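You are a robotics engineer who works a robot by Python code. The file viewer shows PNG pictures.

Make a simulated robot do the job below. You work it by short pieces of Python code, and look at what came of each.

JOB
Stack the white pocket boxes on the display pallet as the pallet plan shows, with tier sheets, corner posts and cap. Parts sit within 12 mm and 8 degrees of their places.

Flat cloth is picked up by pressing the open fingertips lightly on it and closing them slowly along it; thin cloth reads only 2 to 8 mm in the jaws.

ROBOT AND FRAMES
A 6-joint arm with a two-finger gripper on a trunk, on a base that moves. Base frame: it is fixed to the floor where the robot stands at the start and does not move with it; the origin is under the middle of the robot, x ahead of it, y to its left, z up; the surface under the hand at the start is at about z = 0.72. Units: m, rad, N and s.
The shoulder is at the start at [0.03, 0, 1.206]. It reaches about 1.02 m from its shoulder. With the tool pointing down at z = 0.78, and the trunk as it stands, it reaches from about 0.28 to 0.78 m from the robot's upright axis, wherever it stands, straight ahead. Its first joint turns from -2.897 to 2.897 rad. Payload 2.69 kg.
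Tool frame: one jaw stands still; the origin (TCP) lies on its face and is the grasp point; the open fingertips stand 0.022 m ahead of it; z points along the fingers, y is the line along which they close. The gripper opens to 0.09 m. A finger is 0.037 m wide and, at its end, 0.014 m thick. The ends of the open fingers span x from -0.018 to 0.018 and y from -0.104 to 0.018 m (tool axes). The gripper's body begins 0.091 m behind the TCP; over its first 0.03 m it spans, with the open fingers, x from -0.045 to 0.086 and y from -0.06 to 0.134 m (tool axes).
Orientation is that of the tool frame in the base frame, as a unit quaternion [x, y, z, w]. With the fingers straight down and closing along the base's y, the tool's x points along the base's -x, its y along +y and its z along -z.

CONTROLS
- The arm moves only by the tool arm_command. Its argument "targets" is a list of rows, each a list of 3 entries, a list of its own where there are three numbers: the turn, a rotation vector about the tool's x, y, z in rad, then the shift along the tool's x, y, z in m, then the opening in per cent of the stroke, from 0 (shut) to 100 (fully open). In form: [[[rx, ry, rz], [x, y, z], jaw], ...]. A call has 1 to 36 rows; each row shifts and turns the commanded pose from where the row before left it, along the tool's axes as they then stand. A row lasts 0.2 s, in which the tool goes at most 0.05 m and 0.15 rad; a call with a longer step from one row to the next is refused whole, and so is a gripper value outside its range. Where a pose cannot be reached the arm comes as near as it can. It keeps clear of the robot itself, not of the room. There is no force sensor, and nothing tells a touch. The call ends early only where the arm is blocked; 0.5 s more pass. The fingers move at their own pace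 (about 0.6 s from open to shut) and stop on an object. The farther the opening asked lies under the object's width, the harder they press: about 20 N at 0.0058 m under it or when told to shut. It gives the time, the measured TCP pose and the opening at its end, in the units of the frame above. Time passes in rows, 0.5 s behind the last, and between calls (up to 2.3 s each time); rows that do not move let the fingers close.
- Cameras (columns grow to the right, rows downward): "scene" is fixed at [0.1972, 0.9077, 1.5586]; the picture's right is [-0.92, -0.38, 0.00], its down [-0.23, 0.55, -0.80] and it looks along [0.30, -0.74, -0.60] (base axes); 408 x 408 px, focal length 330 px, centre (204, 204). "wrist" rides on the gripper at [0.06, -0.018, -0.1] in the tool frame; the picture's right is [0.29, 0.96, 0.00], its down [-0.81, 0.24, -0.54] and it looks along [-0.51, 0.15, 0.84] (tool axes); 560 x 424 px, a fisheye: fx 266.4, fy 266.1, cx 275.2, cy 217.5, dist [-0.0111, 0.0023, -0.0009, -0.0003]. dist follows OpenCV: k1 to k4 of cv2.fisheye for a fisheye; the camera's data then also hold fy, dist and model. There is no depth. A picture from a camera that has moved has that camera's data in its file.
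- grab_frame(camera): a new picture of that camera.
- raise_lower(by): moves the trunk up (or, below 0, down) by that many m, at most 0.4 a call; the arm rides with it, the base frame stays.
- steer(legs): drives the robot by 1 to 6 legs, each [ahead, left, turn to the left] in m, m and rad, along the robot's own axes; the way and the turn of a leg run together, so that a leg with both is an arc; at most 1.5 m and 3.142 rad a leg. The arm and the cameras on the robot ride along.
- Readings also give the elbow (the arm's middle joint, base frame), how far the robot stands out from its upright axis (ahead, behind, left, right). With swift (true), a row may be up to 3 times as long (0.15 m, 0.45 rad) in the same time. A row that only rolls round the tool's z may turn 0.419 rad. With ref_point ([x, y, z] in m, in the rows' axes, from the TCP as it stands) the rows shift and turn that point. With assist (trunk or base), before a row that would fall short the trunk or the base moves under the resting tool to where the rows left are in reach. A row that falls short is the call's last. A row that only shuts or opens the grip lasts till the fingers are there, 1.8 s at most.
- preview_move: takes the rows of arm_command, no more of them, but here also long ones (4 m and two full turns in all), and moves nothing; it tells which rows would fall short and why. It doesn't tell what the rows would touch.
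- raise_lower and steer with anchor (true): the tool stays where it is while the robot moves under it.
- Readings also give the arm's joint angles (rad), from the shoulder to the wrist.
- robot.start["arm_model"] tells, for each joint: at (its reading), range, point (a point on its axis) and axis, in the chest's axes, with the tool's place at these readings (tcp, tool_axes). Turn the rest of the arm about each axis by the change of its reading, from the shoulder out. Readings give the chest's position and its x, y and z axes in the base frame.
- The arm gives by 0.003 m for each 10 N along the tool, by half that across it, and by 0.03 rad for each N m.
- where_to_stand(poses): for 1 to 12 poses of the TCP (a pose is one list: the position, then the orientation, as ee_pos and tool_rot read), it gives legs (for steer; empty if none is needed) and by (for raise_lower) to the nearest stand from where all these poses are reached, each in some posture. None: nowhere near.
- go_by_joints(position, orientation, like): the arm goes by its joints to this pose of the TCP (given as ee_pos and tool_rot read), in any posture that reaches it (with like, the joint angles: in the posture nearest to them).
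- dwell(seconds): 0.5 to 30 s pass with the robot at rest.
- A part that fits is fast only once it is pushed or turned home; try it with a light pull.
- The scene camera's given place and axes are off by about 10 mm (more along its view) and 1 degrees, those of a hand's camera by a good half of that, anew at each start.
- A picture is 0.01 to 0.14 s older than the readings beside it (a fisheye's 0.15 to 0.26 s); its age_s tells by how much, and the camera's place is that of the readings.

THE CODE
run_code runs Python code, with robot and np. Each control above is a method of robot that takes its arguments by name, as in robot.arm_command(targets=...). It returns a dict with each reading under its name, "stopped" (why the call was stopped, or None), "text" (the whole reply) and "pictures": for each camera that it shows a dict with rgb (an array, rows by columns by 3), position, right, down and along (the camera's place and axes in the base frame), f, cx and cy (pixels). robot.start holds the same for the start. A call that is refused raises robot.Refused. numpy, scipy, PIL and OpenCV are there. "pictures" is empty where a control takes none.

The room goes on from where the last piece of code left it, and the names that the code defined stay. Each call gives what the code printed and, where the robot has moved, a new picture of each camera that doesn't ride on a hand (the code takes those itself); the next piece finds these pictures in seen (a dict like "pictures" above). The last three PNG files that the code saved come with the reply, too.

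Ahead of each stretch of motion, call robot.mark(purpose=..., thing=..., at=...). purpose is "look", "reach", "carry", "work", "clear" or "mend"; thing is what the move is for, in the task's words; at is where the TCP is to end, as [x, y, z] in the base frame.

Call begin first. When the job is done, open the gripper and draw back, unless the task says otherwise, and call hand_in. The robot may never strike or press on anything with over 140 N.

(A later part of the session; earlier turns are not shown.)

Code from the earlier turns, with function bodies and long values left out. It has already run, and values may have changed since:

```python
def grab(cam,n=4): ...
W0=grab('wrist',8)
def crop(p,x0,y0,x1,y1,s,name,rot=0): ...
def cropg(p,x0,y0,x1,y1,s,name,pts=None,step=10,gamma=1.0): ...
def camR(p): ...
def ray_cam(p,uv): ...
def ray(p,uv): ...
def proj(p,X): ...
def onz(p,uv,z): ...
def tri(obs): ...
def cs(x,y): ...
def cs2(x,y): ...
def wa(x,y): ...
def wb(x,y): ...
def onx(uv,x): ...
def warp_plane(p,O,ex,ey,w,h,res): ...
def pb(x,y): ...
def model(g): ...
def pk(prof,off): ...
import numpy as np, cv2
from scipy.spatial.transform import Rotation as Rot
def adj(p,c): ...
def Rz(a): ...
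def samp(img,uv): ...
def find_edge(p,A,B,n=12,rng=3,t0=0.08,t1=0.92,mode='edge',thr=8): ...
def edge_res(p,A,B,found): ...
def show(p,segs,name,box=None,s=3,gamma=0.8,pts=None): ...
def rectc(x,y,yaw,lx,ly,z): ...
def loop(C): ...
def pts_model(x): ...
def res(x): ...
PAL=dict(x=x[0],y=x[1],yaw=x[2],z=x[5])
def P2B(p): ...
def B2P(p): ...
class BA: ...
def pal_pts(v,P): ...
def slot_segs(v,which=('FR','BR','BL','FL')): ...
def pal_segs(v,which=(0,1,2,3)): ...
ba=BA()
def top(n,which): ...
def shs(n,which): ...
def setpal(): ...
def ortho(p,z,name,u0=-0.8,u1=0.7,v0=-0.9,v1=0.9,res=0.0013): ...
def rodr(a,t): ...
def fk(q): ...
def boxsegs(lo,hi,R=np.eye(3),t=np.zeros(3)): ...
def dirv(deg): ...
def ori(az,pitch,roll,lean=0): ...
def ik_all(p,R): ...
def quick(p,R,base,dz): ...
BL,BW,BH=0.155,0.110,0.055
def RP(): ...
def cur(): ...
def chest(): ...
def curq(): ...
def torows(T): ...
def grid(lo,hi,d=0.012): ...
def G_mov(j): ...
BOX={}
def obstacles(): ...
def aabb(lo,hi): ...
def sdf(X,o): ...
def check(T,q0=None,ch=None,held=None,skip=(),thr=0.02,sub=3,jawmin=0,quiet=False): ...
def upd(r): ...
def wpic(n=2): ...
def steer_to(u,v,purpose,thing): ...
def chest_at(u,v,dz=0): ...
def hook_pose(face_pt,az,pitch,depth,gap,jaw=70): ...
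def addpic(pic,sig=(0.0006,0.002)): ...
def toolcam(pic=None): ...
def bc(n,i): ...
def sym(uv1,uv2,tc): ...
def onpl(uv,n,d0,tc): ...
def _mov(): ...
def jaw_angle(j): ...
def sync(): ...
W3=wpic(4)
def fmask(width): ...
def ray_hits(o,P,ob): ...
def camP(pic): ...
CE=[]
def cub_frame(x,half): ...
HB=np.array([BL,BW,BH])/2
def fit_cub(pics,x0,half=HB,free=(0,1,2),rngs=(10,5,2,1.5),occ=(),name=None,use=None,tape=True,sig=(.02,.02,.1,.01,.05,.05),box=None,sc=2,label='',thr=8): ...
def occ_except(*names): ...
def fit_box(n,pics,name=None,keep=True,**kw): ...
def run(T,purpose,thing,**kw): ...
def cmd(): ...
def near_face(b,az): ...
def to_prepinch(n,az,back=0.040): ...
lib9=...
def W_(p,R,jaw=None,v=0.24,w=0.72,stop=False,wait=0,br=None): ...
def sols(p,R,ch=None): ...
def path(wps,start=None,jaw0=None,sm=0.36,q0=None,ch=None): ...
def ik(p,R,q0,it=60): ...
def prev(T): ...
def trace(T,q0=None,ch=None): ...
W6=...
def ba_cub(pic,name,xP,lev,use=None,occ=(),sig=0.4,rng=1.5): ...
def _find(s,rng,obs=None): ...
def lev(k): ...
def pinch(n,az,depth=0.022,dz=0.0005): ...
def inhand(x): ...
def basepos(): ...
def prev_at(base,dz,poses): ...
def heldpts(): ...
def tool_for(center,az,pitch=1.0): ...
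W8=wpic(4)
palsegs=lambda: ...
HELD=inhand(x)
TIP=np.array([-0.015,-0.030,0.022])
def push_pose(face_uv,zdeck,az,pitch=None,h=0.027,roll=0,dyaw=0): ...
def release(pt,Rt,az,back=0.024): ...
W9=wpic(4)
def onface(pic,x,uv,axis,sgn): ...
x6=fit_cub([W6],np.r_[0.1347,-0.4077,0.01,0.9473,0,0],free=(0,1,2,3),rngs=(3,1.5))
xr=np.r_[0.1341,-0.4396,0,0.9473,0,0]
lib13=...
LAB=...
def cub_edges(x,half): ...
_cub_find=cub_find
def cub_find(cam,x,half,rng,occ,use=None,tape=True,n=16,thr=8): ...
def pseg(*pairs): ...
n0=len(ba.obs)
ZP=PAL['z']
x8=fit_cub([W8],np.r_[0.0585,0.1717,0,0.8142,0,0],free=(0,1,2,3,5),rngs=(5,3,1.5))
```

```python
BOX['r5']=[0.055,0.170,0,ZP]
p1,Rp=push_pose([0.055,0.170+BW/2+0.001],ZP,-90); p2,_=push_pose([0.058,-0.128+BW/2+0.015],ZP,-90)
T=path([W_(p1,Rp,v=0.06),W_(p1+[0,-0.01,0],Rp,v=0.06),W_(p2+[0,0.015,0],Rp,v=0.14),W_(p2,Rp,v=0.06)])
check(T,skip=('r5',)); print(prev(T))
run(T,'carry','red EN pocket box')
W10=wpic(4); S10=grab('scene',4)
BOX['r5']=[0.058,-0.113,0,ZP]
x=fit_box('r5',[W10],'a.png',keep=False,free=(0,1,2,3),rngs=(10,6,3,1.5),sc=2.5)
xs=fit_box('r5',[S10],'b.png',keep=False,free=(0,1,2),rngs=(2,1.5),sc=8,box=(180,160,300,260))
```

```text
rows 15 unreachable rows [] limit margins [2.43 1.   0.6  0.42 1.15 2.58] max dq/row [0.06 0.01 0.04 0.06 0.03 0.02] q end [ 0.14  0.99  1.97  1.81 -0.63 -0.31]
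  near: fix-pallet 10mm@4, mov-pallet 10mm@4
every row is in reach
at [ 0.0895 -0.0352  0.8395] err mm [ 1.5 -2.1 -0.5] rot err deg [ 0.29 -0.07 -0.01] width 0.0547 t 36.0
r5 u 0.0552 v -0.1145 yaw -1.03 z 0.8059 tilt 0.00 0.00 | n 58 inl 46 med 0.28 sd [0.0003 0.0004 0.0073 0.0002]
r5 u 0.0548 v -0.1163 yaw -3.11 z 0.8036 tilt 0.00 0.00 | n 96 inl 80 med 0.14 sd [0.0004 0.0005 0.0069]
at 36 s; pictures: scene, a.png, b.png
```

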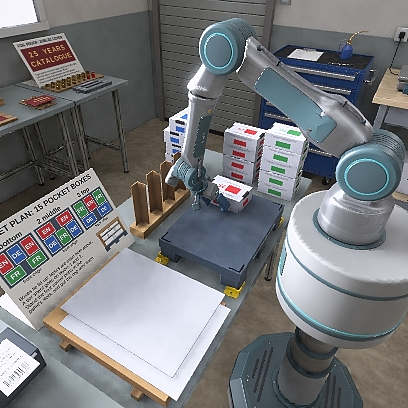

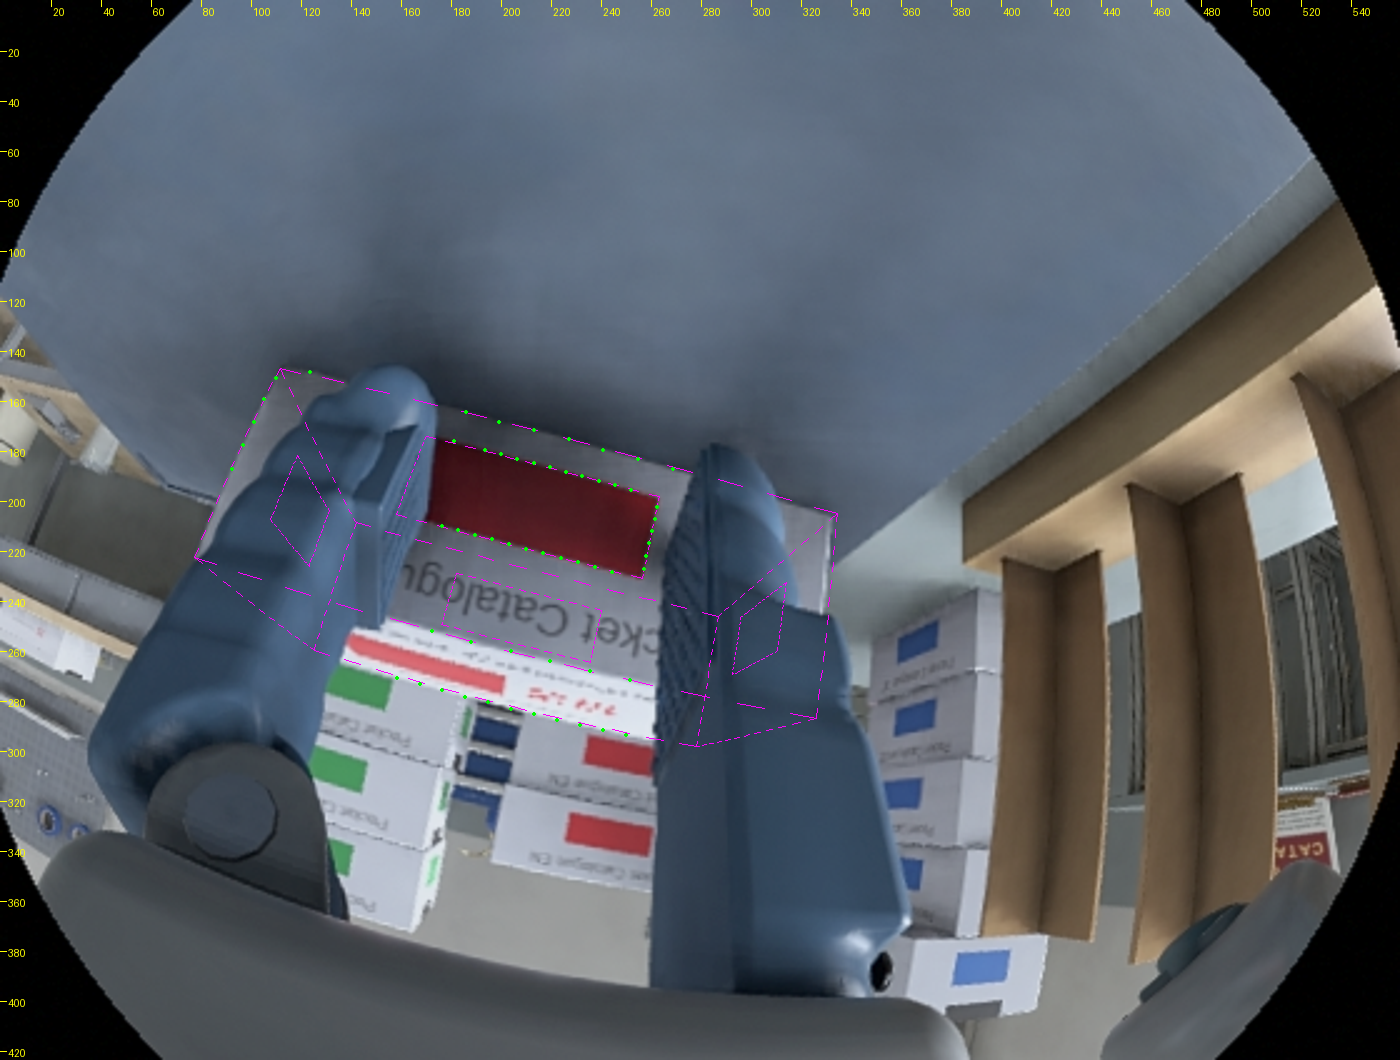

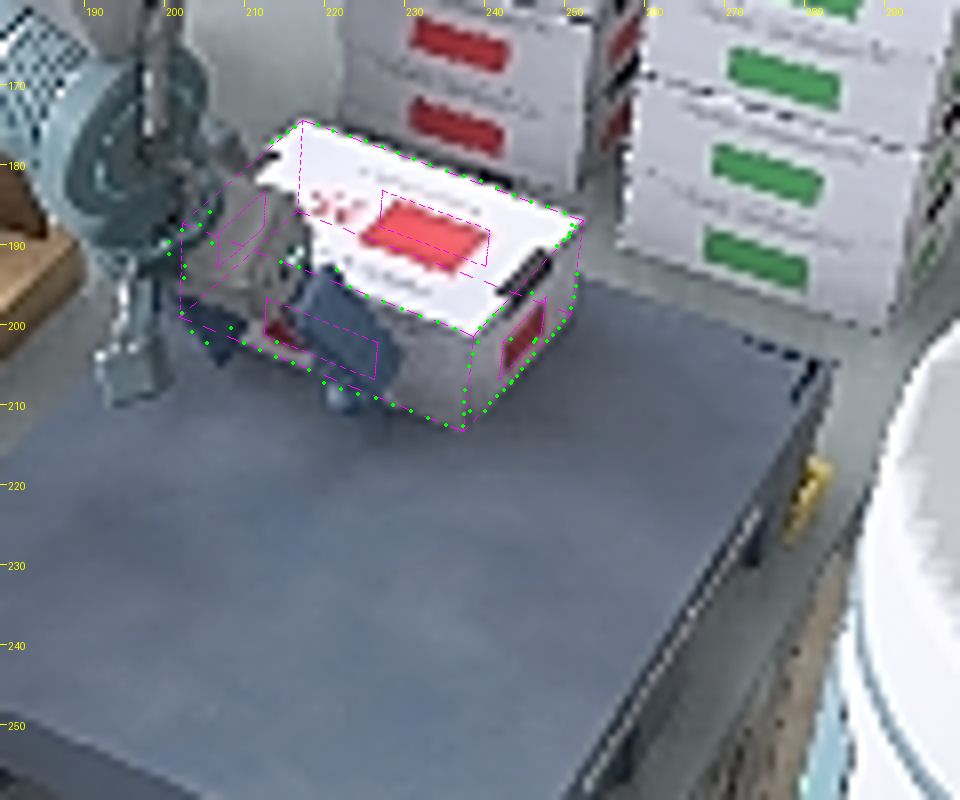

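```python
BOX['r5']=[0.055,-0.116,np.radians(-3),ZP]
x=fit_box('r5',[W10],'a.png',keep=False,free=(0,1,2,3),rngs=(4,3,1.5),sc=2.5)
x2=fit_box('r5',[W10],keep=False,free=(0,1,2,3,4,5),rngs=(4,3,1.5),sc=2.5)
p,R=cur(); print(Rot.from_matrix(R@ori(-90,55,0).T).as_rotvec()*57.3)
n=Rz(x[2])@[0,1,0]; f0=np.array([x[0],x[1],0])+n*BW/2
for t in ([-0.015,0.005,0.022],[-0.015,-0.066,0.022]): print((p+R@t-f0)@n)
```

```text
r5 u 0.0551 v -0.1146 yaw -1.06 z 0.8059 tilt 0.00 0.00 | n 58 inl 46 med 0.27 sd [0.0003 0.0004 0.0072 0.0002]
r5 u 0.0552 v -0.1146 yaw -0.92 z 0.8063 tilt -0.47 -0.33 | n 57 inl 57 med 0.10 sd [0.0003 0.0004 0.0076 0.0001 0.0017 0.0036]
[ 0.2916 -0.0727 -0.0129]
0.0002252945643750196
-0.0010658940633900007
at 36 s; pictures: a.png
```

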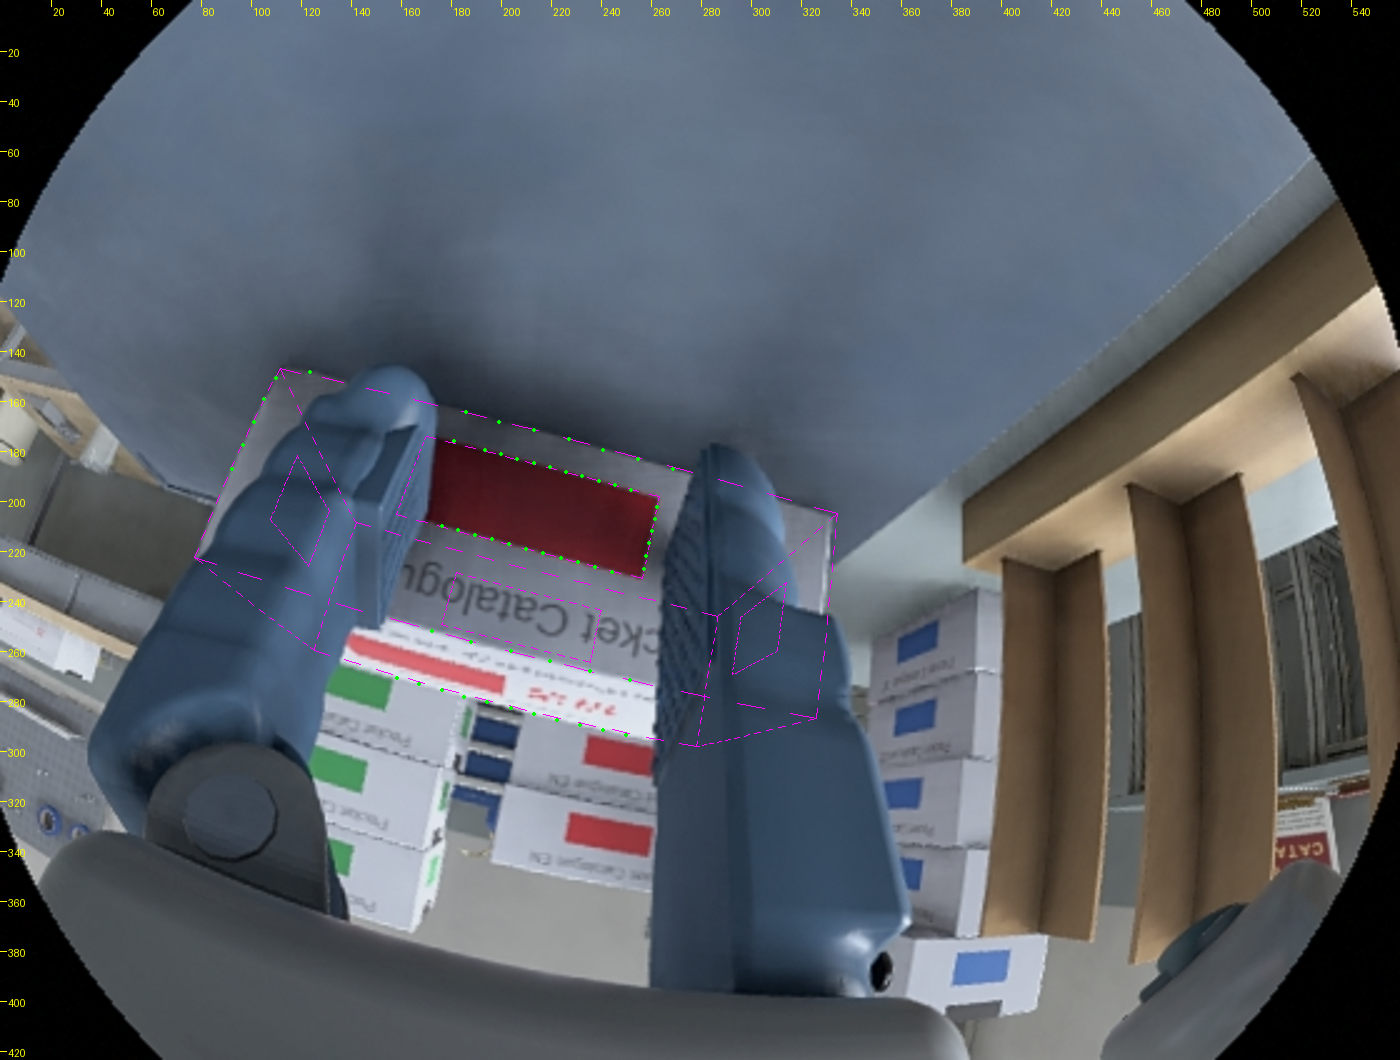

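```python
DYAW=1.3
pc,Rc=cmd(); tipnow=pc+Rc@TIP; print(tipnow)
p2,Rp=push_pose([tipnow[0]+0.003,tipnow[1]-0.0132],ZP,-90,dyaw=DYAW)
T=path([W_(p2,Rp,v=0.04)]); run(T,'carry','red EN pocket box')
W11=wpic(4)
BOX['r5']=[0.057,-0.128,0,ZP]
x=fit_box('r5',[W11],'a.png',free=(0,1,2,3,4,5),rngs=(8,5,3,1.5),sc=2)
# refresh the stacks in the updated pallet frame
keep={k:list(BOX[k]) for k in ('r5',)}; sync(); BOX.update(keep); BOX['b5'][:3]=[0.358,-0.330,np.pi/2]; fit_box('b5',[W3],rngs=(4,3,1.5))
e,a,ln=near_face(BOX['b5'],0); d=dirv(a); pc,Rc=cmd()
wps=[W_(pc+[0,0.012,0.012],Rc,v=0.1),W_(pc+[0.01,0.01,0.09],Rc),W_(e-d*0.06+[0,0.06,0.035],ori(a-12,10,80),80,br=-1),W_(e-d*0.04+[0,0,0.005],ori(a,0,90),80,v=0.2)]
T=path(wps); check(T,frm=2); print(prev(T)); trace(T)
```

```text
[ 0.0595 -0.0601  0.8301]
at [ 0.0933 -0.0471  0.8413] err mm [1.4 0.6 1.3] rot err deg [ 0.2   0.19 -0.21] width 0.0547 t 37.1
r5 u 0.0580 v -0.1270 yaw -0.11 z 0.8059 tilt -0.37 -0.65 | n 59 inl 58 med 0.14 sd [0.0003 0.0004 0.0073 0.0001 0.0018 0.0035]
b5 u 0.3591 v -0.3289 yaw 90.73 z 0.9473 tilt 0.00 0.00 | n 14 inl 14 med 0.11 sd [0.0001 0.0001 0.0023]
rows 19 unreachable rows [] limit margins [1.91 0.87 0.42 0.94 0.75 1.06] max dq/row [0.08 0.1  0.15 0.21 0.07 0.18] q end [ 0.95  1.19  1.47 -0.9  -1.26  1.94]
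  near: wrist-g5 -30mm@18, fore-g5 -10mm@18, body-r4 7mm@18, wrist-g4 13mm@18, mov-r5 13mm@2, fix-r5 14mm@2, fix-b5 19mm@18
every row is in reach
0 [ 0.093 -0.047  0.841] az -89 pitch 55 [ 0.16  0.98  1.97  1.78 -0.62 -0.32] 61
1 [ 0.093 -0.043  0.845] az -89 pitch 55 [ 0.16  0.98  1.97  1.79 -0.63 -0.33] 61
2 [ 0.095 -0.038  0.866] az -89 pitch 55 [ 0.14  0.93  1.98  1.84 -0.64 -0.39] 61
3 [ 0.1   -0.037  0.904] az -88 pitch 55 [ 0.14  0.85  2.    1.92 -0.66 -0.48] 61
4 [ 0.109 -0.047  0.932] az -85 pitch 52 [ 0.14  0.79  2.02  1.87 -0.69 -0.47] 62
5 [ 0.12  -0.065  0.944] az -79 pitch 47 [ 0.16  0.79  2.04  1.68 -0.72 -0.31] 63
6 [ 0.132 -0.085  0.953] az -72 pitch 43 [ 0.18  0.79  2.07  1.47 -0.76 -0.13] 65
7 [ 0.144 -0.104  0.962] az -66 pitch 39 [ 0.22  0.79  2.1   1.25 -0.79  0.05] 66
8 [ 0.156 -0.124  0.971] az -59 pitch 35 [ 0.27  0.79  2.12  1.04 -0.83  0.23] 68
9 [ 0.167 -0.143  0.98 ] az -53 pitch 32 [ 0.33  0.79  2.14  0.83 -0.86  0.41] 69
10 [ 0.179 -0.163  0.988] az -47 pitch 29 [ 0.4   0.8   2.14  0.61 -0.9   0.59] 71
11 [ 0.191 -0.182  0.997] az -41 pitch 26 [ 0.48  0.81  2.13  0.4  -0.93  0.77] 73
12 [ 0.202 -0.201  1.006] az -35 pitch 23 [ 0.55  0.82  2.11  0.19 -0.97  0.94] 74
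13 [ 0.213 -0.219  1.014] az -29 pitch 19 [ 0.63  0.84  2.07 -0.01 -1.    1.11] 76
14 [ 0.224 -0.237  1.022] az -23 pitch 16 [ 0.7   0.86  2.02 -0.21 -1.03  1.28] 77
15 [ 0.235 -0.255  1.03 ] az -17 pitch 13 [ 0.77  0.9   1.94 -0.4  -1.06  1.45] 79
16 [ 0.245 -0.276  1.031] az -10 pitch 9 [ 0.84  0.96  1.83 -0.6  -1.11  1.61] 80
17 [ 0.255 -0.301  1.022] az -5 pitch 5 [ 0.9   1.06  1.68 -0.76 -1.18  1.77] 80
18 [ 0.262 -0.323  1.011] az -1 pitch 1 [ 0.94  1.15  1.53 -0.87 -1.24  1.9 ] 80
19 [ 0.264 -0.33   1.007] az 1 pitch 0 [ 0.95  1.19  1.47 -0.9  -1.26  1.94] 80
at 37 s; pictures: scene, a.png
```

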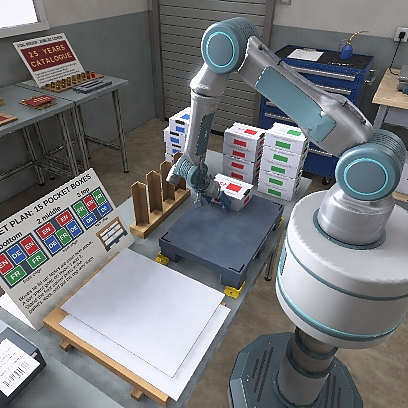

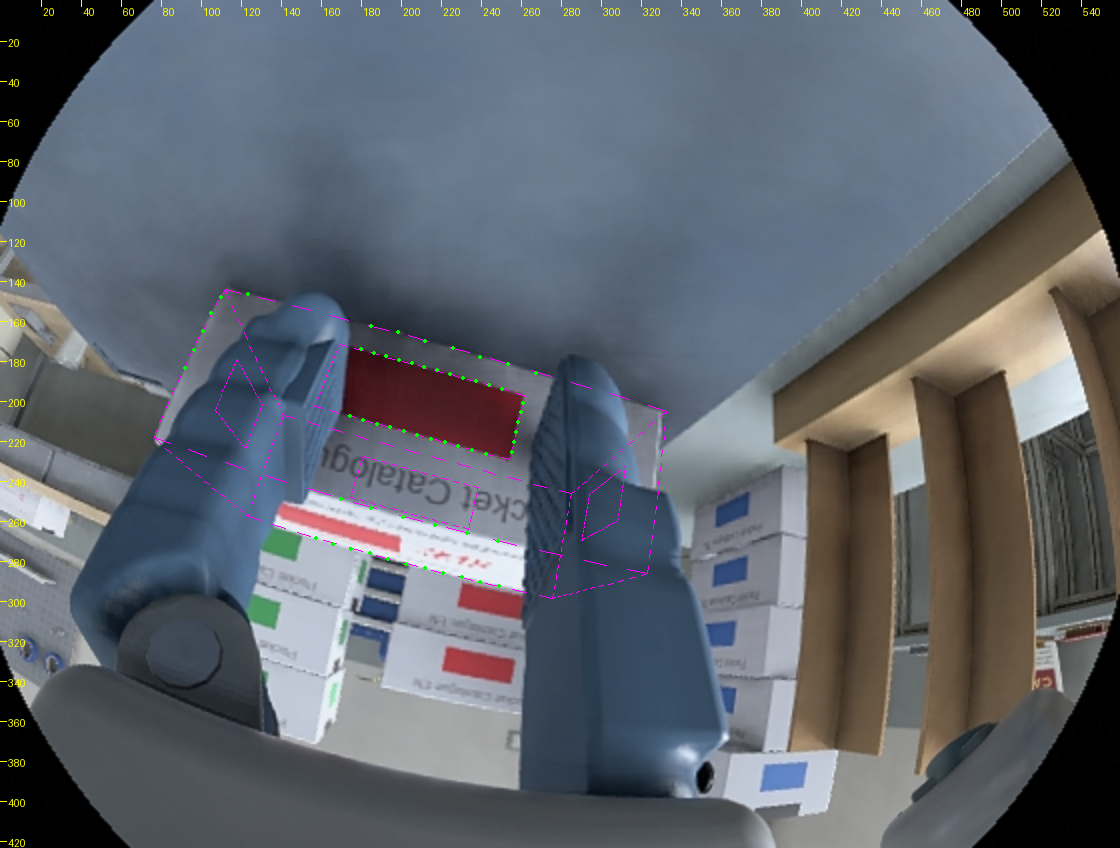

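```python
lib14=r'''
def hook_pose(face_pt,az,pitch,depth,gap,jaw=61,roll=0):
    R=ori(az,pitch,roll); s=1 if roll==0 else -1
    return np.array(face_pt)+dirv(az)*gap-R@np.array([0.0155*s,-0.030,0.022-depth]),R
def far_face(b,az):
    e,a,ln=near_face(b,az); return e+dirv(az)*0+dirv(a)*ln,a,ln
def hook_wps(n,az,pitch,roll,br,pull,depth=0.032,gap=0.010,azp=None,over=0.055):
    f,a,ln=far_face(BOX[n],az); azp=az if azp is None else azp; d=dirv(azp)
    p1,R1=hook_pose(f,azp,pitch,depth,gap,roll=roll); p2=p1-d*(gap+pull)+[0,0,0.001]
    return [W_(p1+[0,0,over],R1,61,br=br),W_(p1,R1,v=0.14),W_(p1-d*(gap-0.002),R1,v=0.06),W_(p2,R1,v=0.05,stop=True)],p2,R1
def prepinch_wps(p2,R1,e,a,br=-1,lift=0.08,back=0.04,h=0.07):
    d=dirv(a)
    return [W_(p2+d*0.008+[0,0,0.014],R1,v=0.12),W_(p2+[0,0,lift],R1),W_(e-d*(back+0.015)+[0,0,h],ori(a,8,90),80,br=br),W_(e-d*back+[0,0,0.005],ori(a,0,90),80,v=0.16)]
def try_hook(n,az,pre,pull=0.029,pitches=(60,70,80),**kw):
    for roll in (0,180):
        for pitch in pitches:
            for br in (1,-1):
                try:
                    h,p2,R1=hook_wps(n,az,pitch,roll,br,pull); e,a,ln=near_face(BOX[n],az)
                    T=path(pre+h+prepinch_wps(p2,R1,e-dirv(az)*pull,az,**kw))
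                except ValueError: continue
                q,bad,mg,w=check(T,quiet=True,skip=(n,),frm=3,sub=2)
                print('roll',roll,'pitch',pitch,'br',br,'rows',len(T[0])-1,'bad',len(bad),'margin',np.round(mg.min(),2),[(k,round(v[0]*1000)) for k,v in w.items() if v[0]<0.01])
'''
exec(lib14)
BOX['r5'][3]=ZP
fit_box('r4',[W6],free=(0,1),rngs=(5,3,1.5)); fit_box('g4',[W6],rngs=(5,3,1.5))
pc,Rc=cmd()
pre=[W_(pc+[0,0.012,0.012],Rc,v=0.1),W_(pc+[0,0.0,0.10],Rc)]
try_hook('g5',0,pre)
```

```text
r4 u 0.1340 v -0.4324 yaw 0.09 z 0.8923 tilt 0.00 0.00 | n 54 inl 38 med 0.50 sd [0.0001 0.0002]
g4 u -0.0618 v -0.3991 yaw -0.81 z 0.8923 tilt 0.00 0.00 | n 64 inl 51 med 0.12 sd [0.0004 0.0002 0.0022]
roll 0 pitch 60 br 1 rows 48 bad 0 margin 0.25 []
roll 0 pitch 60 br -1 rows 49 bad 0 margin 0.2 []
roll 0 pitch 70 br 1 rows 48 bad 0 margin 0.27 []
roll 0 pitch 70 br -1 rows 51 bad 0 margin 0.19 []
roll 0 pitch 80 br 1 rows 48 bad 0 margin 0.3 []
roll 180 pitch 60 br 1 rows 47 bad 0 margin 0.31 []
roll 180 pitch 60 br -1 rows 81 bad 0 margin 0.22 []
roll 180 pitch 70 br 1 rows 46 bad 0 margin 0.33 []
roll 180 pitch 70 br -1 rows 81 bad 0 margin 0.16 []
roll 180 pitch 80 br 1 rows 47 bad 0 margin 0.35 []
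at 37 s; pictures: none, as the robot has not moved
```

```python
lib15=r'''
def safe(T,frm=0,to=999,lim=0.004,**kw):
    q,bad,mg,w=check(T,frm=frm,to=to,**kw); t=prev(T)
    if not t.startswith('every'): print(t)
    ok=not bad and t.startswith('every') and min([v[0] for v in w.values()]+[1])>lim
    if not ok: raise RuntimeError('plan refused by my own check')
def do_hook(n,az,pre,thing,pitch=70,roll=0,br=1,pull=0.029,frm=3,**kw):
    h,p2,R1=hook_wps(n,az,pitch,roll,br,pull,**kw)
    T0=path(pre+h[:2]); safe(T0,frm=frm)
    T=path(pre+h); safe(T,frm=frm,skip=(n,))
    run(T,'work',thing); W=wpic(3); d=dirv(az); BOX[n][0]-=d[0]*pull; BOX[n][1]-=d[1]*pull
    BOX[n][2]=np.round((BOX[n][2]-np.radians(az))/(np.pi/2))*np.pi/2+np.radians(az)
    fit_box(n,[W],'a.png',free=(0,1,2,3),rngs=(14,8,4,1.5),sc=1.5); return W
def do_prepinch(n,az,thing,below=None,br=-1,**kw):
    e,a,ln=near_face(BOX[n],az); pc,Rc=cmd(); T=path(prepinch_wps(pc,Rc,e,a,br,**kw)); safe(T,frm=2)
    run(T,'reach',thing); W=wpic(3)
    x=fit_box(n,[W],'b.png',free=(0,1,2,3),rngs=(8,5,3,1.5)); 
    if below: fit_box(below,[W],'c.png',free=(0,1,2,3),rngs=(8,5,3,1.5),sc=1.5); print('overhang',(near_face(BOX[below],az)[0]-near_face(BOX[n],az)[0])@dirv(az))
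    return W,x
'''
exec(lib15)
W12=do_hook('g5',0,pre,'top green pocket box')
```

```text
rows 18 unreachable rows [] limit margins [1.78 1.08 0.39 0.96 1.35 1.63] max dq/row [0.13 0.1  0.1  0.18 0.14 0.11] q end [ 1.08  0.77  1.63  0.52  0.6  -1.37]
  near: mov-g5 -3mm@11, fix-g5 7mm@17
Traceback (most recent call last):
  File "code46", line 22, in <module>
    W12=do_hook('g5',0,pre,'top green pocket box')
RuntimeError: plan refused by my own check
at 37 s; pictures: scene
```

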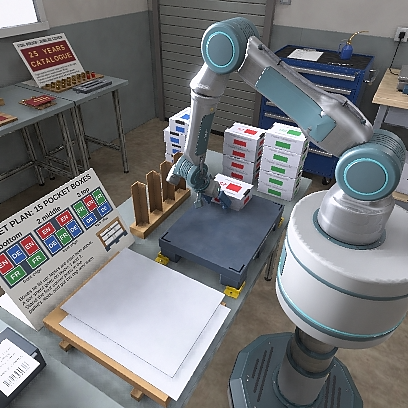

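```python
pre=[W_(pc+[0,0.012,0.012],Rc,v=0.1),W_(pc+[0,-0.03,0.17],Rc)]
W12=do_hook('g5',0,pre,'top green pocket box')
```

```text
rows 20 unreachable rows [] limit margins [1.78 1.08 0.38 0.83 1.32 1.63] max dq/row [0.11 0.1  0.1  0.22 0.14 0.12] q end [ 1.08  0.77  1.63  0.52  0.6  -1.37]
  near: fix-g5 7mm@19, mov-g5 7mm@19
rows 26 unreachable rows [] limit margins [1.73 1.08 0.38 0.83 1.32 1.54] max dq/row [0.11 0.1  0.1  0.22 0.14 0.12] q end [ 1.13  0.73  1.72  0.56  0.58 -1.46]
  near: 
at [ 0.0051 -0.3763  0.998 ] err mm [ 0.2 -1.5 -1.2] rot err deg [-0.04 -0.19  0.02] width 0.0547 t 42.4
g5 u -0.0906 v -0.4053 yaw 0.22 z 0.9473 tilt 0.00 0.00 | n 17 inl 17 med 0.04 sd [0.02   0.0001 0.0023 0.0001]
at 42 s; pictures: scene, a.png
```

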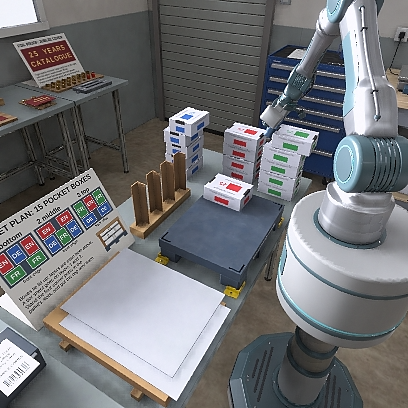

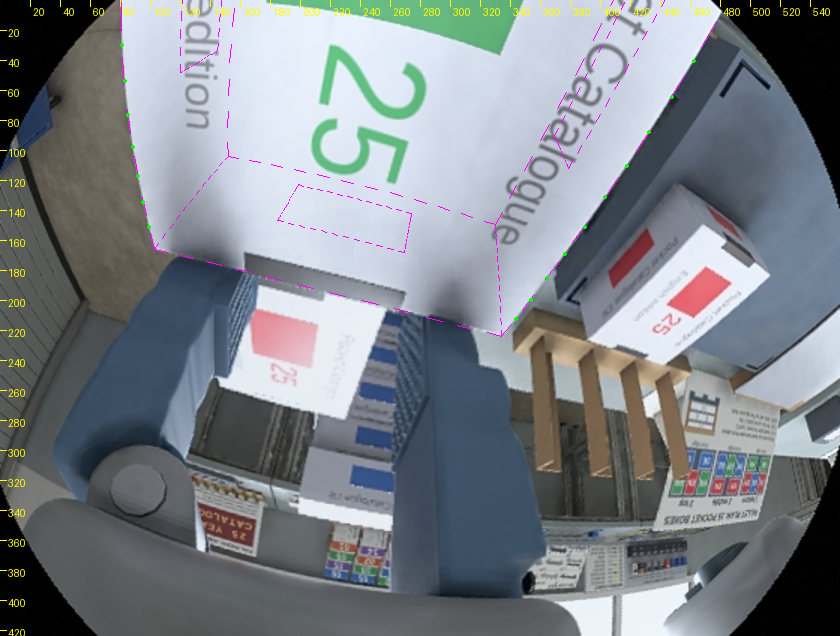

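```python
S12=grab('scene',4)
fit_box('r5',[W12],keep=False,rngs=(4,3,1.5)); fit_box('r5',[S12],keep=False,rngs=(2,1.5)); fit_box('r4',[S12],keep=False,rngs=(2,1.5)); fit_box('r4',[W12],keep=False,rngs=(4,2,1.5))
W13,x=do_prepinch('g5',0,'top green pocket box',below='g4')
```

```text
r5 u 0.0564 v -0.1272 yaw -1.44 z 0.8036 tilt 0.00 0.00 | n 119 inl 116 med 0.21 sd [0.0001 0.0001 0.0024]
r5 u 0.0571 v -0.1289 yaw -1.76 z 0.8036 tilt 0.00 0.00 | n 107 inl 99 med 0.12 sd [0.0003 0.0004 0.0061]
r4 u 0.1307 v -0.4322 yaw -1.36 z 0.8923 tilt 0.00 0.00 | n 101 inl 81 med 0.17 sd [0.0005 0.0007 0.009 ]
r4 u 0.1314 v -0.4345 yaw -0.64 z 0.8923 tilt 0.00 0.00 | n 26 inl 26 med 0.11 sd [0.0003 0.0001 0.003 ]
rows 26 unreachable rows [] limit margins [1.02 0.97 0.27 1.12 0.4  1.09] max dq/row [0.06 0.09 0.09 0.49 0.14 0.55] q end [ 1.82  1.09  1.78 -1.7  -1.61  1.84]
  near: fix-g5 19mm@25, mov-g5 20mm@2
would fall short: row 9, 10, 11, 12 (row 9: the arm can't take that pose from this posture; short by 0.013 m and 0.122 rad; another posture of the arm reaches the last pose; with assist the robot looks for a place from which the rows are in reach)
Traceback (most recent call last):
  File "code48", line 3, in <module>
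    W13,x=do_prepinch('g5',0,'top green pocket box',below='g4')
          ~~~~~~~~~~~^^^^^^^^^^^^^^^^^^^^^^^^^^^^^^^^^^^^^^^^^^
RuntimeError: plan refused by my own check
at 42 s; pictures: scene
```

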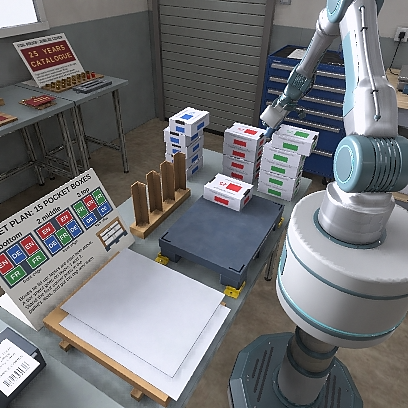

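```python
DYAW=2.7; BOX['r5'][:3]=[0.0568,-0.128,np.radians(-1.5)]; BOX['r4'][:3]=[0.131,-0.4335,np.radians(-0.8)]
src=lib9[lib9.index('def path('):lib9.index('def ik(')]
src=src.replace("                Rs=[];qq=q.copy()\n                for t,pt in zip(ss,pp):\n                    qq[3:]=(q+t*(q1-q))[3:]; tg=cR.T@(pt-cp)",
"""                Rs=[];qq=q.copy(); WQ=q[3:]+ss[:,None]*(q1-q)[3:]
                if q[4]*q1[4]<0:
                    wt=np.clip((np.abs(WQ[:,1])-0.08)/0.3,0,1)+1e-6; g=np.r_[0,np.cumsum((wt[1:]+wt[:-1])/2)]; g/=g[-1]
                    j5=q[3]+g*(q1[3]-q[3]); WQ[:,2]+=WQ[:,0]-j5; WQ[:,0]=j5
                for wq,pt in zip(WQ,pp):
                    qq[3:]=wq; tg=cR.T@(pt-cp)""")
assert 'WQ' in src; exec(src); pathsrc=src
e,a,ln=near_face(BOX['g5'],0); pc,Rc=cmd(); T=path(prepinch_wps(pc,Rc,e,a,-1)); check(T,frm=2); print(prev(T)); trace(T)
```

```text
rows 27 unreachable rows [] limit margins [1.02 0.97 0.23 1.12 0.4  1.09] max dq/row [0.06 0.09 0.09 0.16 0.14 0.22] q end [ 1.82  1.09  1.78 -1.7  -1.61  1.84]
  near: fix-g5 19mm@26, mov-g5 20mm@2
every row is in reach
0 [ 0.005 -0.376  0.998] az -0 pitch 70 [ 1.14  0.72  1.73  0.57  0.57 -1.48] 61
1 [ 0.008 -0.376  1.004] az -0 pitch 70 [ 1.13  0.72  1.71  0.55  0.59 -1.44] 61
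2 [ 0.01  -0.376  1.03 ] az -0 pitch 70 [ 1.12  0.68  1.7   0.51  0.63 -1.4 ] 61
3 [ 0.005 -0.377  1.064] az -4 pitch 71 [ 1.12  0.61  1.71  0.44  0.67 -1.31] 61
4 [-0.006 -0.378  1.078] az -18 pitch 72 [ 1.11  0.56  1.75  0.34  0.61 -1.17] 62
5 [-0.019 -0.379  1.077] az -40 pitch 71 [ 1.09  0.52  1.83  0.18  0.48 -0.95] 63
6 [-0.033 -0.381  1.077] az -53 pitch 67 [ 1.08  0.48  1.92  0.03  0.34 -0.73] 64
7 [-0.048 -0.383  1.077] az -57 pitch 62 [ 1.09  0.45  2.   -0.09  0.2  -0.54] 65
8 [-0.062 -0.385  1.076] az -58 pitch 58 [ 1.12  0.43  2.08 -0.09  0.06 -0.47] 65
9 [-0.077 -0.387  1.076] az -57 pitch 53 [ 1.14  0.42  2.16 -0.09 -0.08 -0.39] 66
10 [-0.092 -0.389  1.076] az -56 pitch 48 [ 1.19  0.41  2.22 -0.24 -0.23 -0.19] 67
11 [-0.105 -0.391  1.075] az -54 pitch 44 [ 1.24  0.41  2.28 -0.35 -0.36 -0.01] 68
12 [-0.118 -0.392  1.075] az -51 pitch 41 [ 1.3   0.42  2.31 -0.48 -0.48  0.18] 69
13 [-0.129 -0.394  1.075] az -47 pitch 38 [ 1.36  0.44  2.33 -0.61 -0.58  0.36] 70
14 [-0.139 -0.395  1.074] az -44 pitch 35 [ 1.43  0.46  2.34 -0.73 -0.68  0.53] 71
15 [-0.148 -0.396  1.074] az -40 pitch 32 [ 1.49  0.49  2.33 -0.85 -0.77  0.69] 72
16 [-0.157 -0.397  1.074] az -36 pitch 30 [ 1.55  0.52  2.32 -0.96 -0.86  0.84] 73
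17 [-0.166 -0.398  1.074] az -32 pitch 27 [ 1.6   0.56  2.3  -1.07 -0.94  0.99] 74
18 [-0.174 -0.399  1.073] az -28 pitch 24 [ 1.66  0.6   2.27 -1.17 -1.03  1.13] 75
19 [-0.182 -0.401  1.073] az -24 pitch 21 [ 1.7   0.64  2.23 -1.27 -1.11  1.27] 76
20 [-0.191 -0.402  1.073] az -20 pitch 18 [ 1.75  0.68  2.17 -1.37 -1.19  1.42] 76
21 [-0.199 -0.403  1.073] az -16 pitch 15 [ 1.78  0.73  2.11 -1.48 -1.27  1.56] 77
22 [-0.207 -0.404  1.073] az -11 pitch 12 [ 1.81  0.78  2.04 -1.58 -1.35  1.7 ] 78
23 [-0.216 -0.405  1.072] az -5 pitch 10 [ 1.83  0.83  1.95 -1.68 -1.43  1.84] 79
24 [-0.219 -0.406  1.063] az -1 pitch 7 [ 1.84  0.89  1.88 -1.74 -1.5   1.92] 80
25 [-0.215 -0.406  1.039] az 0 pitch 4 [ 1.83  0.98  1.83 -1.73 -1.55  1.89] 80
26 [-0.21  -0.406  1.016] az 0 pitch 1 [ 1.83  1.06  1.79 -1.71 -1.59  1.85] 80
27 [-0.208 -0.406  1.007] az 0 pitch 0 [ 1.82  1.09  1.78 -1.7  -1.61  1.84] 80
at 42 s; pictures: scene
```

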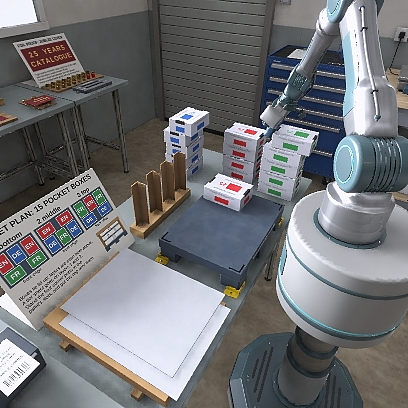

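```python
W13,x=do_prepinch('g5',0,'top green pocket box',below='g4')
```

```text
rows 27 unreachable rows [] limit margins [1.02 0.97 0.23 1.12 0.4  1.09] max dq/row [0.06 0.09 0.09 0.16 0.14 0.22] q end [ 1.82  1.09  1.78 -1.7  -1.61  1.84]
  near: fix-g5 19mm@26, mov-g5 20mm@2
at [-0.2093 -0.4051  1.006 ] err mm [-1.2  0.7 -1.3] rot err deg [-0.05 -0.18 -0.02] width 0.0714 t 49.3
g5 u -0.0915 v -0.4019 yaw 1.25 z 0.9475 tilt 0.00 0.00 | n 77 inl 70 med 0.17 sd [0.0003 0.0004 0.0048 0.0001]
g4 u -0.0658 v -0.3975 yaw -2.40 z 0.8917 tilt 0.00 0.00 | n 59 inl 55 med 0.14 sd [0.0005 0.0001 0.0022 0.0002]
overhang 0.025743328941432053
at 49 s; pictures: scene, b.png, c.png
```

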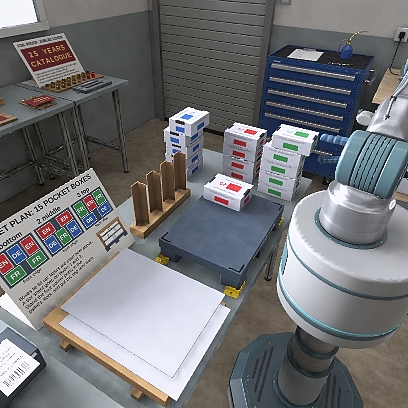

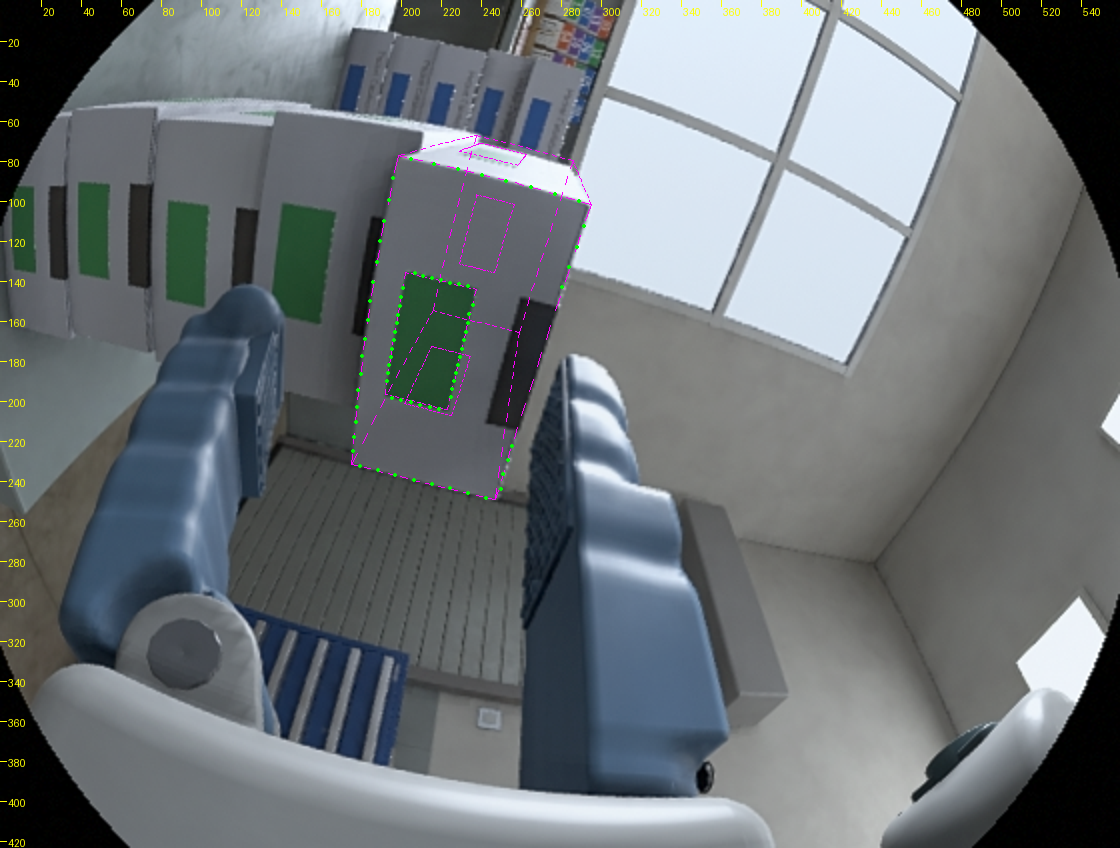

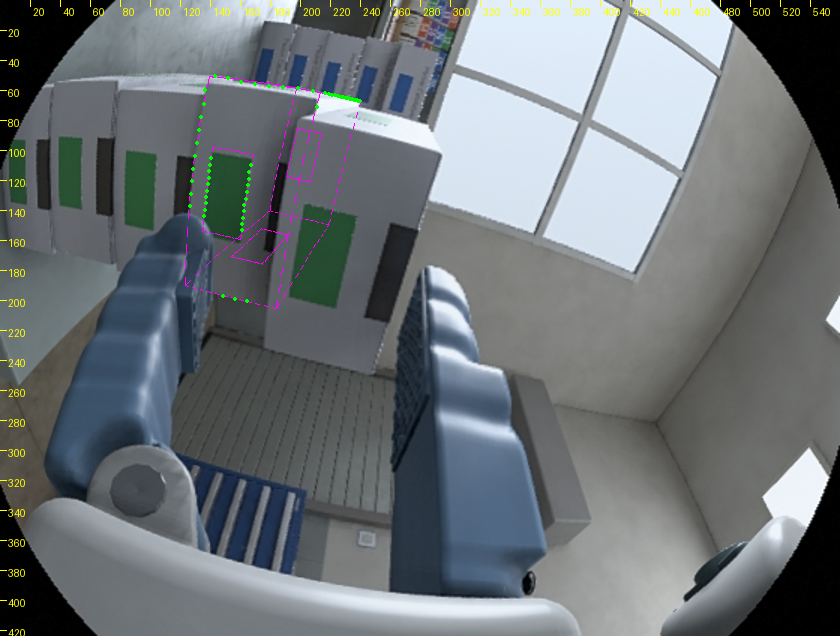

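```python
lib16=r'''
def expect_held(n,g,Rg,slip=0.0012):
    c,Rb=cub_frame(np.r_[BOX[n],0,0],HB); return Rg.T@(c-g)+[0,0,slip],Rg.T@Rb
def measure_held(W,name='a.png'):
    global HELD
    p,R=cur(); c=p+R@HELD[0]; Rb=R@HELD[1]; x0=np.r_[c[0],c[1],np.arctan2(Rb[1,0],Rb[0,0]),c[2]-BH/2,0,0]
    x0[4:6]=Rot.from_matrix(Rz(x0[2]).T@Rb).as_rotvec()[:2]
    x=fit_cub([W],x0,free=(0,1,2,3,4,5),rngs=(6,4,2,1.5),name=name,sig=(.02,.02,.002,.01,.02,.02),label='held'); H=inhand(x)
    print('in hand',H[0],'was',HELD[0]); HELD=H; return x
'''
exec(lib16)
BOX['g5'][2]=np.radians(0.3); x=fit_box('g5',[W13],free=(0,1,3),rngs=(4,2,1.5))
wps,g,Rg,d=pinch('g5',0,0.020); HELD=expect_held('g5',g,Rg); bx=BOX.pop('g5')
pt,Rt=tool_for([-0.0805,0.2+0.025-BL/2,ZP],-90,0.5); print(pt)
carry=[W_(g+[0,0,0.02],Rg,v=0.1),W_(g+[0.0,0.06,0.035],ori(-5,0,90)),W_([-0.04,-0.20,1.02],ori(-50,0,90)),W_([-0.06,0.08,0.95],ori(-84,0,90)),W_(pt+[0,0,0.04],Rt),W_(pt+[0,0,0.012],Rt,v=0.1)]
T=path(wps+carry); n0=len(path(wps)[0])
check(T,held=heldpts(),jawmin=63,frm=n0); print(prev(T)); trace(T)
```

```text
g5 u -0.0909 v -0.4034 yaw 0.30 z 0.9474 tilt 0.00 0.00 | n 77 inl 67 med 0.22 sd [0.0003 0.0001 0.0001]
[-0.0805  0.228   0.8598]
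rows 30 unreachable rows [16, 17, 18, 19] limit margins [1.04 0.68 0.   0.42 0.   0.93] max dq/row [0.3  0.06 0.18 0.5  0.19 0.26] q end [-0.75  1.38  1.69  2.45 -1.62  1.53]
  near: wrist-drum -21mm@19, mov-pallet 7mm@29, mov-g4 9mm@13, held-pallet 12mm@29, held-g4 13mm@18
would fall short: row 16, 17, 18, 19, 20, 21, 22, 23, 24, 25, 26, 27, 28, 29, 30 (row 16: the arm would meet the robot's body; short by 0.015 m and 0.052 rad; another posture of the arm reaches the last pose; with assist the robot looks for a place from which the rows are in reach)
0 [-0.209 -0.405  1.006] az 0 pitch 0 [ 1.83  1.09  1.79 -1.7  -1.61  1.82] 80
1 [-0.205 -0.405  1.006] az 0 pitch 0 [ 1.81  1.09  1.79 -1.69 -1.6   1.83] 80
2 [-0.195 -0.404  1.006] az 0 pitch 0 [ 1.79  1.09  1.79 -1.67 -1.59  1.83] 80
3 [-0.183 -0.404  1.006] az 0 pitch -0 [ 1.77  1.09  1.8  -1.65 -1.59  1.82] 79
4 [-0.173 -0.404  1.005] az 0 pitch -0 [ 1.75  1.09  1.8  -1.63 -1.58  1.82] 76
5 [-0.17  -0.404  1.003] az 0 pitch -0 [ 1.75  1.09  1.8  -1.63 -1.58  1.82] 71
6 [-0.17  -0.404  1.003] az 0 pitch -0 [ 1.75  1.1   1.8  -1.63 -1.58  1.82] 69
7 [-0.17  -0.404  1.003] az 0 pitch -0 [ 1.75  1.1   1.8  -1.63 -1.58  1.82] 58
8 [-0.17  -0.404  1.003] az 0 pitch -0 [ 1.75  1.1   1.8  -1.63 -1.58  1.82] 47
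9 [-0.17  -0.404  1.003] az 0 pitch -0 [ 1.75  1.1   1.8  -1.63 -1.58  1.82] 45
10 [-0.17  -0.404  1.006] az 0 pitch -0 [ 1.75  1.09  1.8  -1.63 -1.58  1.82] 45
11 [-0.17  -0.397  1.018] az -0 pitch 0 [ 1.75  1.05  1.85 -1.62 -1.58  1.81] 45
12 [-0.169 -0.368  1.031] az -3 pitch 0 [ 1.75  0.99  1.99 -1.57 -1.57  1.73] 45
13 [-0.158 -0.333  1.035] az -9 pitch 0 [ 1.72  0.95  2.17 -1.44 -1.57  1.59] 45
14 [-0.136 -0.306  1.033] az -17 pitch -0 [ 1.64  0.95  2.33 -1.22 -1.62  1.44] 45
15 [-0.112 -0.28   1.03 ] az -25 pitch 0 [ 1.5   0.98  2.46 -0.96 -1.74  1.33] 45
16 [-0.089 -0.254  1.027] az -33 pitch 0 [ 1.3   1.02  2.55 -0.65 -1.92  1.31] 45
17 [-0.065 -0.228  1.023] az -41 pitch 0 [ 1.03  1.06  2.57 -0.21 -2.01  1.46] 45
18 [-0.047 -0.198  1.019] az -49 pitch 0 [ 0.73  1.09  2.57  0.29 -2.01  1.72] 45
19 [-0.043 -0.158  1.01 ] az -55 pitch 0 [ 0.44  1.13  2.57  0.73 -2.01  1.93] 45
20 [-0.046 -0.113  0.998] az -61 pitch 0 [ 0.17  1.15  2.55  1.09 -1.86  2.06] 45
21 [-0.049 -0.067  0.987] az -66 pitch 0 [-0.07  1.16  2.49  1.37 -1.68  2.06] 45
22 [-0.053 -0.022  0.975] az -72 pitch 0 [-0.25  1.16  2.4   1.62 -1.55  1.98] 45
23 [-0.056  0.024  0.964] az -77 pitch 0 [-0.38  1.16  2.29  1.84 -1.49  1.86] 45
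24 [-0.06   0.069  0.952] az -82 pitch 0 [-0.48  1.18  2.17  2.03 -1.48  1.75] 45
25 [-0.065  0.114  0.939] az -85 pitch 0 [-0.57  1.21  2.06  2.18 -1.5   1.67] 45
26 [-0.071  0.158  0.924] az -87 pitch 0 [-0.65  1.24  1.95  2.29 -1.54  1.61] 45
27 [-0.077  0.201  0.908] az -89 pitch 0 [-0.71  1.29  1.83  2.39 -1.58  1.55] 45
28 [-0.08   0.225  0.892] az -90 pitch 0 [-0.75  1.33  1.74  2.44 -1.62  1.53] 45
29 [-0.081  0.228  0.877] az -90 pitch 1 [-0.75  1.37  1.7   2.45 -1.62  1.52] 45
30 [-0.081  0.228  0.872] az -90 pitch 1 [-0.75  1.38  1.69  2.45 -1.62  1.53] 45
at 49 s; pictures: scene
```

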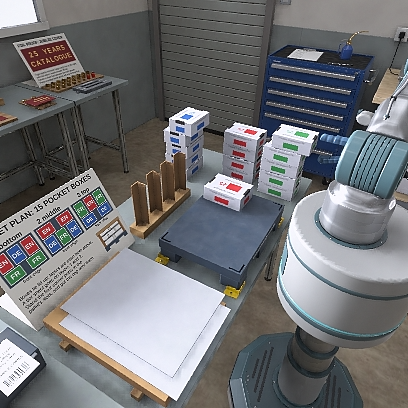

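```python
lib17=r'''
def arc(p0,az0,p1,az1,rmin,zs,fr=(0.2,0.4,0.6,0.8),hexp=1.0,base=None):
    """level carry: the wrist goes round the trunk at rmin or more"""
    b=np.r_[basepos() if base is None else base,0]; w0=p0-0.238*dirv(az0)-b; w1=p1-0.238*dirv(az1)-b
    t0,t1=np.arctan2(w0[1],w0[0]),np.arctan2(w1[1],w1[0]); r0,r1=np.hypot(*w0[:2]),np.hypot(*w1[:2]); out=[]
    for s,z in zip(fr,zs):
        t=t0+s*(t1-t0); r=r0+s*(r1-r0); r=r+(rmin-r)*np.sin(np.pi*s); az=az0+(az1-az0)*(1-(1-s)**hexp)
        p=b+r*np.array([np.cos(t),np.sin(t),0])+0.238*dirv(az); p[2]=z; out.append(W_(p,ori(az,0,90)))
    return out
'''
exec(lib17)
for rmin,hexp in ((0.38,1.3),(0.40,1.5),(0.42,1.8)):
    carry=[W_(g+[0,0,0.025],Rg,v=0.1)]+arc(g,0,pt,-90,rmin,(1.05,1.05,1.03,0.96),hexp=hexp)+[W_(pt+[0,0,0.04],Rt),W_(pt+[0,0,0.012],Rt,v=0.1)]
    T=path(wps+carry)
    check(T,held=heldpts(),jawmin=63,frm=n0); print(prev(T))
trace(T)
```

```text
rows 33 unreachable rows [] limit margins [1.04 0.68 0.24 0.42 0.34 1.17] max dq/row [0.2  0.05 0.1  0.33 0.06 0.06] q end [-0.75  1.38  1.69  2.45 -1.62  1.53]
  near: mov-g4 2mm@12, mov-pallet 7mm@32, held-pallet 12mm@32
every row is in reach
rows 33 unreachable rows [] limit margins [1.04 0.68 0.29 0.42 0.38 1.17] max dq/row [0.18 0.04 0.09 0.32 0.04 0.06] q end [-0.75  1.38  1.69  2.45 -1.62  1.53]
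  near: mov-g4 4mm@12, mov-pallet 7mm@32, held-pallet 12mm@32
every row is in reach
rows 34 unreachable rows [] limit margins [1.04 0.68 0.34 0.42 0.39 1.17] max dq/row [0.17 0.04 0.08 0.31 0.04 0.06] q end [-0.75  1.38  1.69  2.45 -1.62  1.53]
  near: mov-g4 3mm@12, mov-pallet 7mm@33, held-pallet 12mm@33
every row is in reach
0 [-0.209 -0.405  1.006] az 0 pitch 0 [ 1.83  1.09  1.79 -1.7  -1.61  1.82] 80
1 [-0.205 -0.405  1.006] az 0 pitch 0 [ 1.81  1.09  1.79 -1.69 -1.6   1.83] 80
2 [-0.195 -0.404  1.006] az 0 pitch 0 [ 1.79  1.09  1.79 -1.67 -1.59  1.83] 80
3 [-0.183 -0.404  1.006] az 0 pitch -0 [ 1.77  1.09  1.8  -1.65 -1.59  1.82] 79
4 [-0.174 -0.404  1.005] az 0 pitch -0 [ 1.75  1.09  1.8  -1.63 -1.58  1.82] 76
5 [-0.17  -0.404  1.003] az 0 pitch -0 [ 1.75  1.09  1.8  -1.63 -1.58  1.82] 72
6 [-0.17  -0.404  1.003] az 0 pitch -0 [ 1.75  1.1   1.8  -1.63 -1.58  1.82] 69
7 [-0.17  -0.404  1.003] az 0 pitch -0 [ 1.75  1.1   1.8  -1.63 -1.58  1.82] 59
8 [-0.17  -0.404  1.003] az 0 pitch -0 [ 1.75  1.1   1.8  -1.63 -1.58  1.82] 47
9 [-0.17  -0.404  1.003] az 0 pitch -0 [ 1.75  1.1   1.8  -1.63 -1.58  1.82] 45
10 [-0.17  -0.404  1.006] az 0 pitch -0 [ 1.75  1.09  1.8  -1.63 -1.58  1.82] 45
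11 [-0.167 -0.404  1.018] az -0 pitch -0 [ 1.74  1.06  1.82 -1.61 -1.58  1.83] 45
12 [-0.144 -0.406  1.03 ] az -4 pitch -0 [ 1.69  1.02  1.89 -1.5  -1.55  1.81] 45
13 [-0.1   -0.409  1.037] az -12 pitch -0 [ 1.59  0.98  1.97 -1.27 -1.51  1.75] 45
14 [-0.054 -0.413  1.042] az -19 pitch -0 [ 1.46  0.96  2.03 -1.   -1.49  1.69] 45
15 [-0.011 -0.413  1.048] az -27 pitch -0 [ 1.32  0.94  2.07 -0.73 -1.47  1.65] 45
16 [ 0.022 -0.398  1.05 ] az -35 pitch -0 [ 1.17  0.92  2.13 -0.44 -1.49  1.61] 45
17 [ 0.045 -0.371  1.05 ] az -43 pitch 0 [ 1.01  0.92  2.18 -0.13 -1.53  1.57] 45
18 [ 0.066 -0.341  1.049] az -51 pitch 0 [ 0.84  0.91  2.2   0.17 -1.54  1.56] 45
19 [ 0.076 -0.303  1.046] az -58 pitch 0 [ 0.68  0.92  2.21  0.45 -1.56  1.56] 45
20 [ 0.077 -0.257  1.04 ] az -63 pitch 0 [ 0.52  0.94  2.22  0.7  -1.59  1.58] 45
21 [ 0.078 -0.212  1.034] az -69 pitch 0 [ 0.37  0.95  2.21  0.95 -1.58  1.58] 45
22 [ 0.075 -0.167  1.025] az -73 pitch 0 [ 0.23  0.98  2.18  1.16 -1.58  1.59] 45
23 [ 0.066 -0.124  1.011] az -76 pitch 0 [ 0.12  1.02  2.16  1.34 -1.58  1.61] 45
24 [ 0.056 -0.081  0.996] az -79 pitch 0 [ 0.    1.06  2.13  1.5  -1.58  1.62] 45
25 [ 0.046 -0.039  0.981] az -81 pitch 0 [-0.11  1.1   2.08  1.65 -1.57  1.61] 45
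26 [0.035 0.004 0.966] az -84 pitch 0 [-0.21  1.14  2.03  1.8  -1.57  1.59] 45
27 [0.018 0.045 0.953] az -86 pitch 0 [-0.31  1.17  1.99  1.93 -1.56  1.59] 45
28 [-0.003  0.085  0.941] az -87 pitch 0 [-0.42  1.2   1.96  2.05 -1.56  1.59] 45
29 [-0.025  0.125  0.93 ] az -88 pitch 0 [-0.52  1.23  1.92  2.17 -1.56  1.57] 45
30 [-0.047  0.165  0.918] az -88 pitch 0 [-0.61  1.26  1.86  2.28 -1.58  1.56] 45
31 [-0.067  0.204  0.906] az -89 pitch 0 [-0.7   1.3   1.79  2.38 -1.6   1.53] 45
32 [-0.079  0.225  0.891] az -90 pitch 0 [-0.75  1.34  1.74  2.44 -1.62  1.52] 45
33 [-0.08   0.228  0.877] az -90 pitch 1 [-0.75  1.37  1.7   2.45 -1.62  1.52] 45
34 [-0.08   0.228  0.872] az -90 pitch 1 [-0.75  1.38  1.69  2.45 -1.62  1.53] 45
at 49 s; pictures: scene
```

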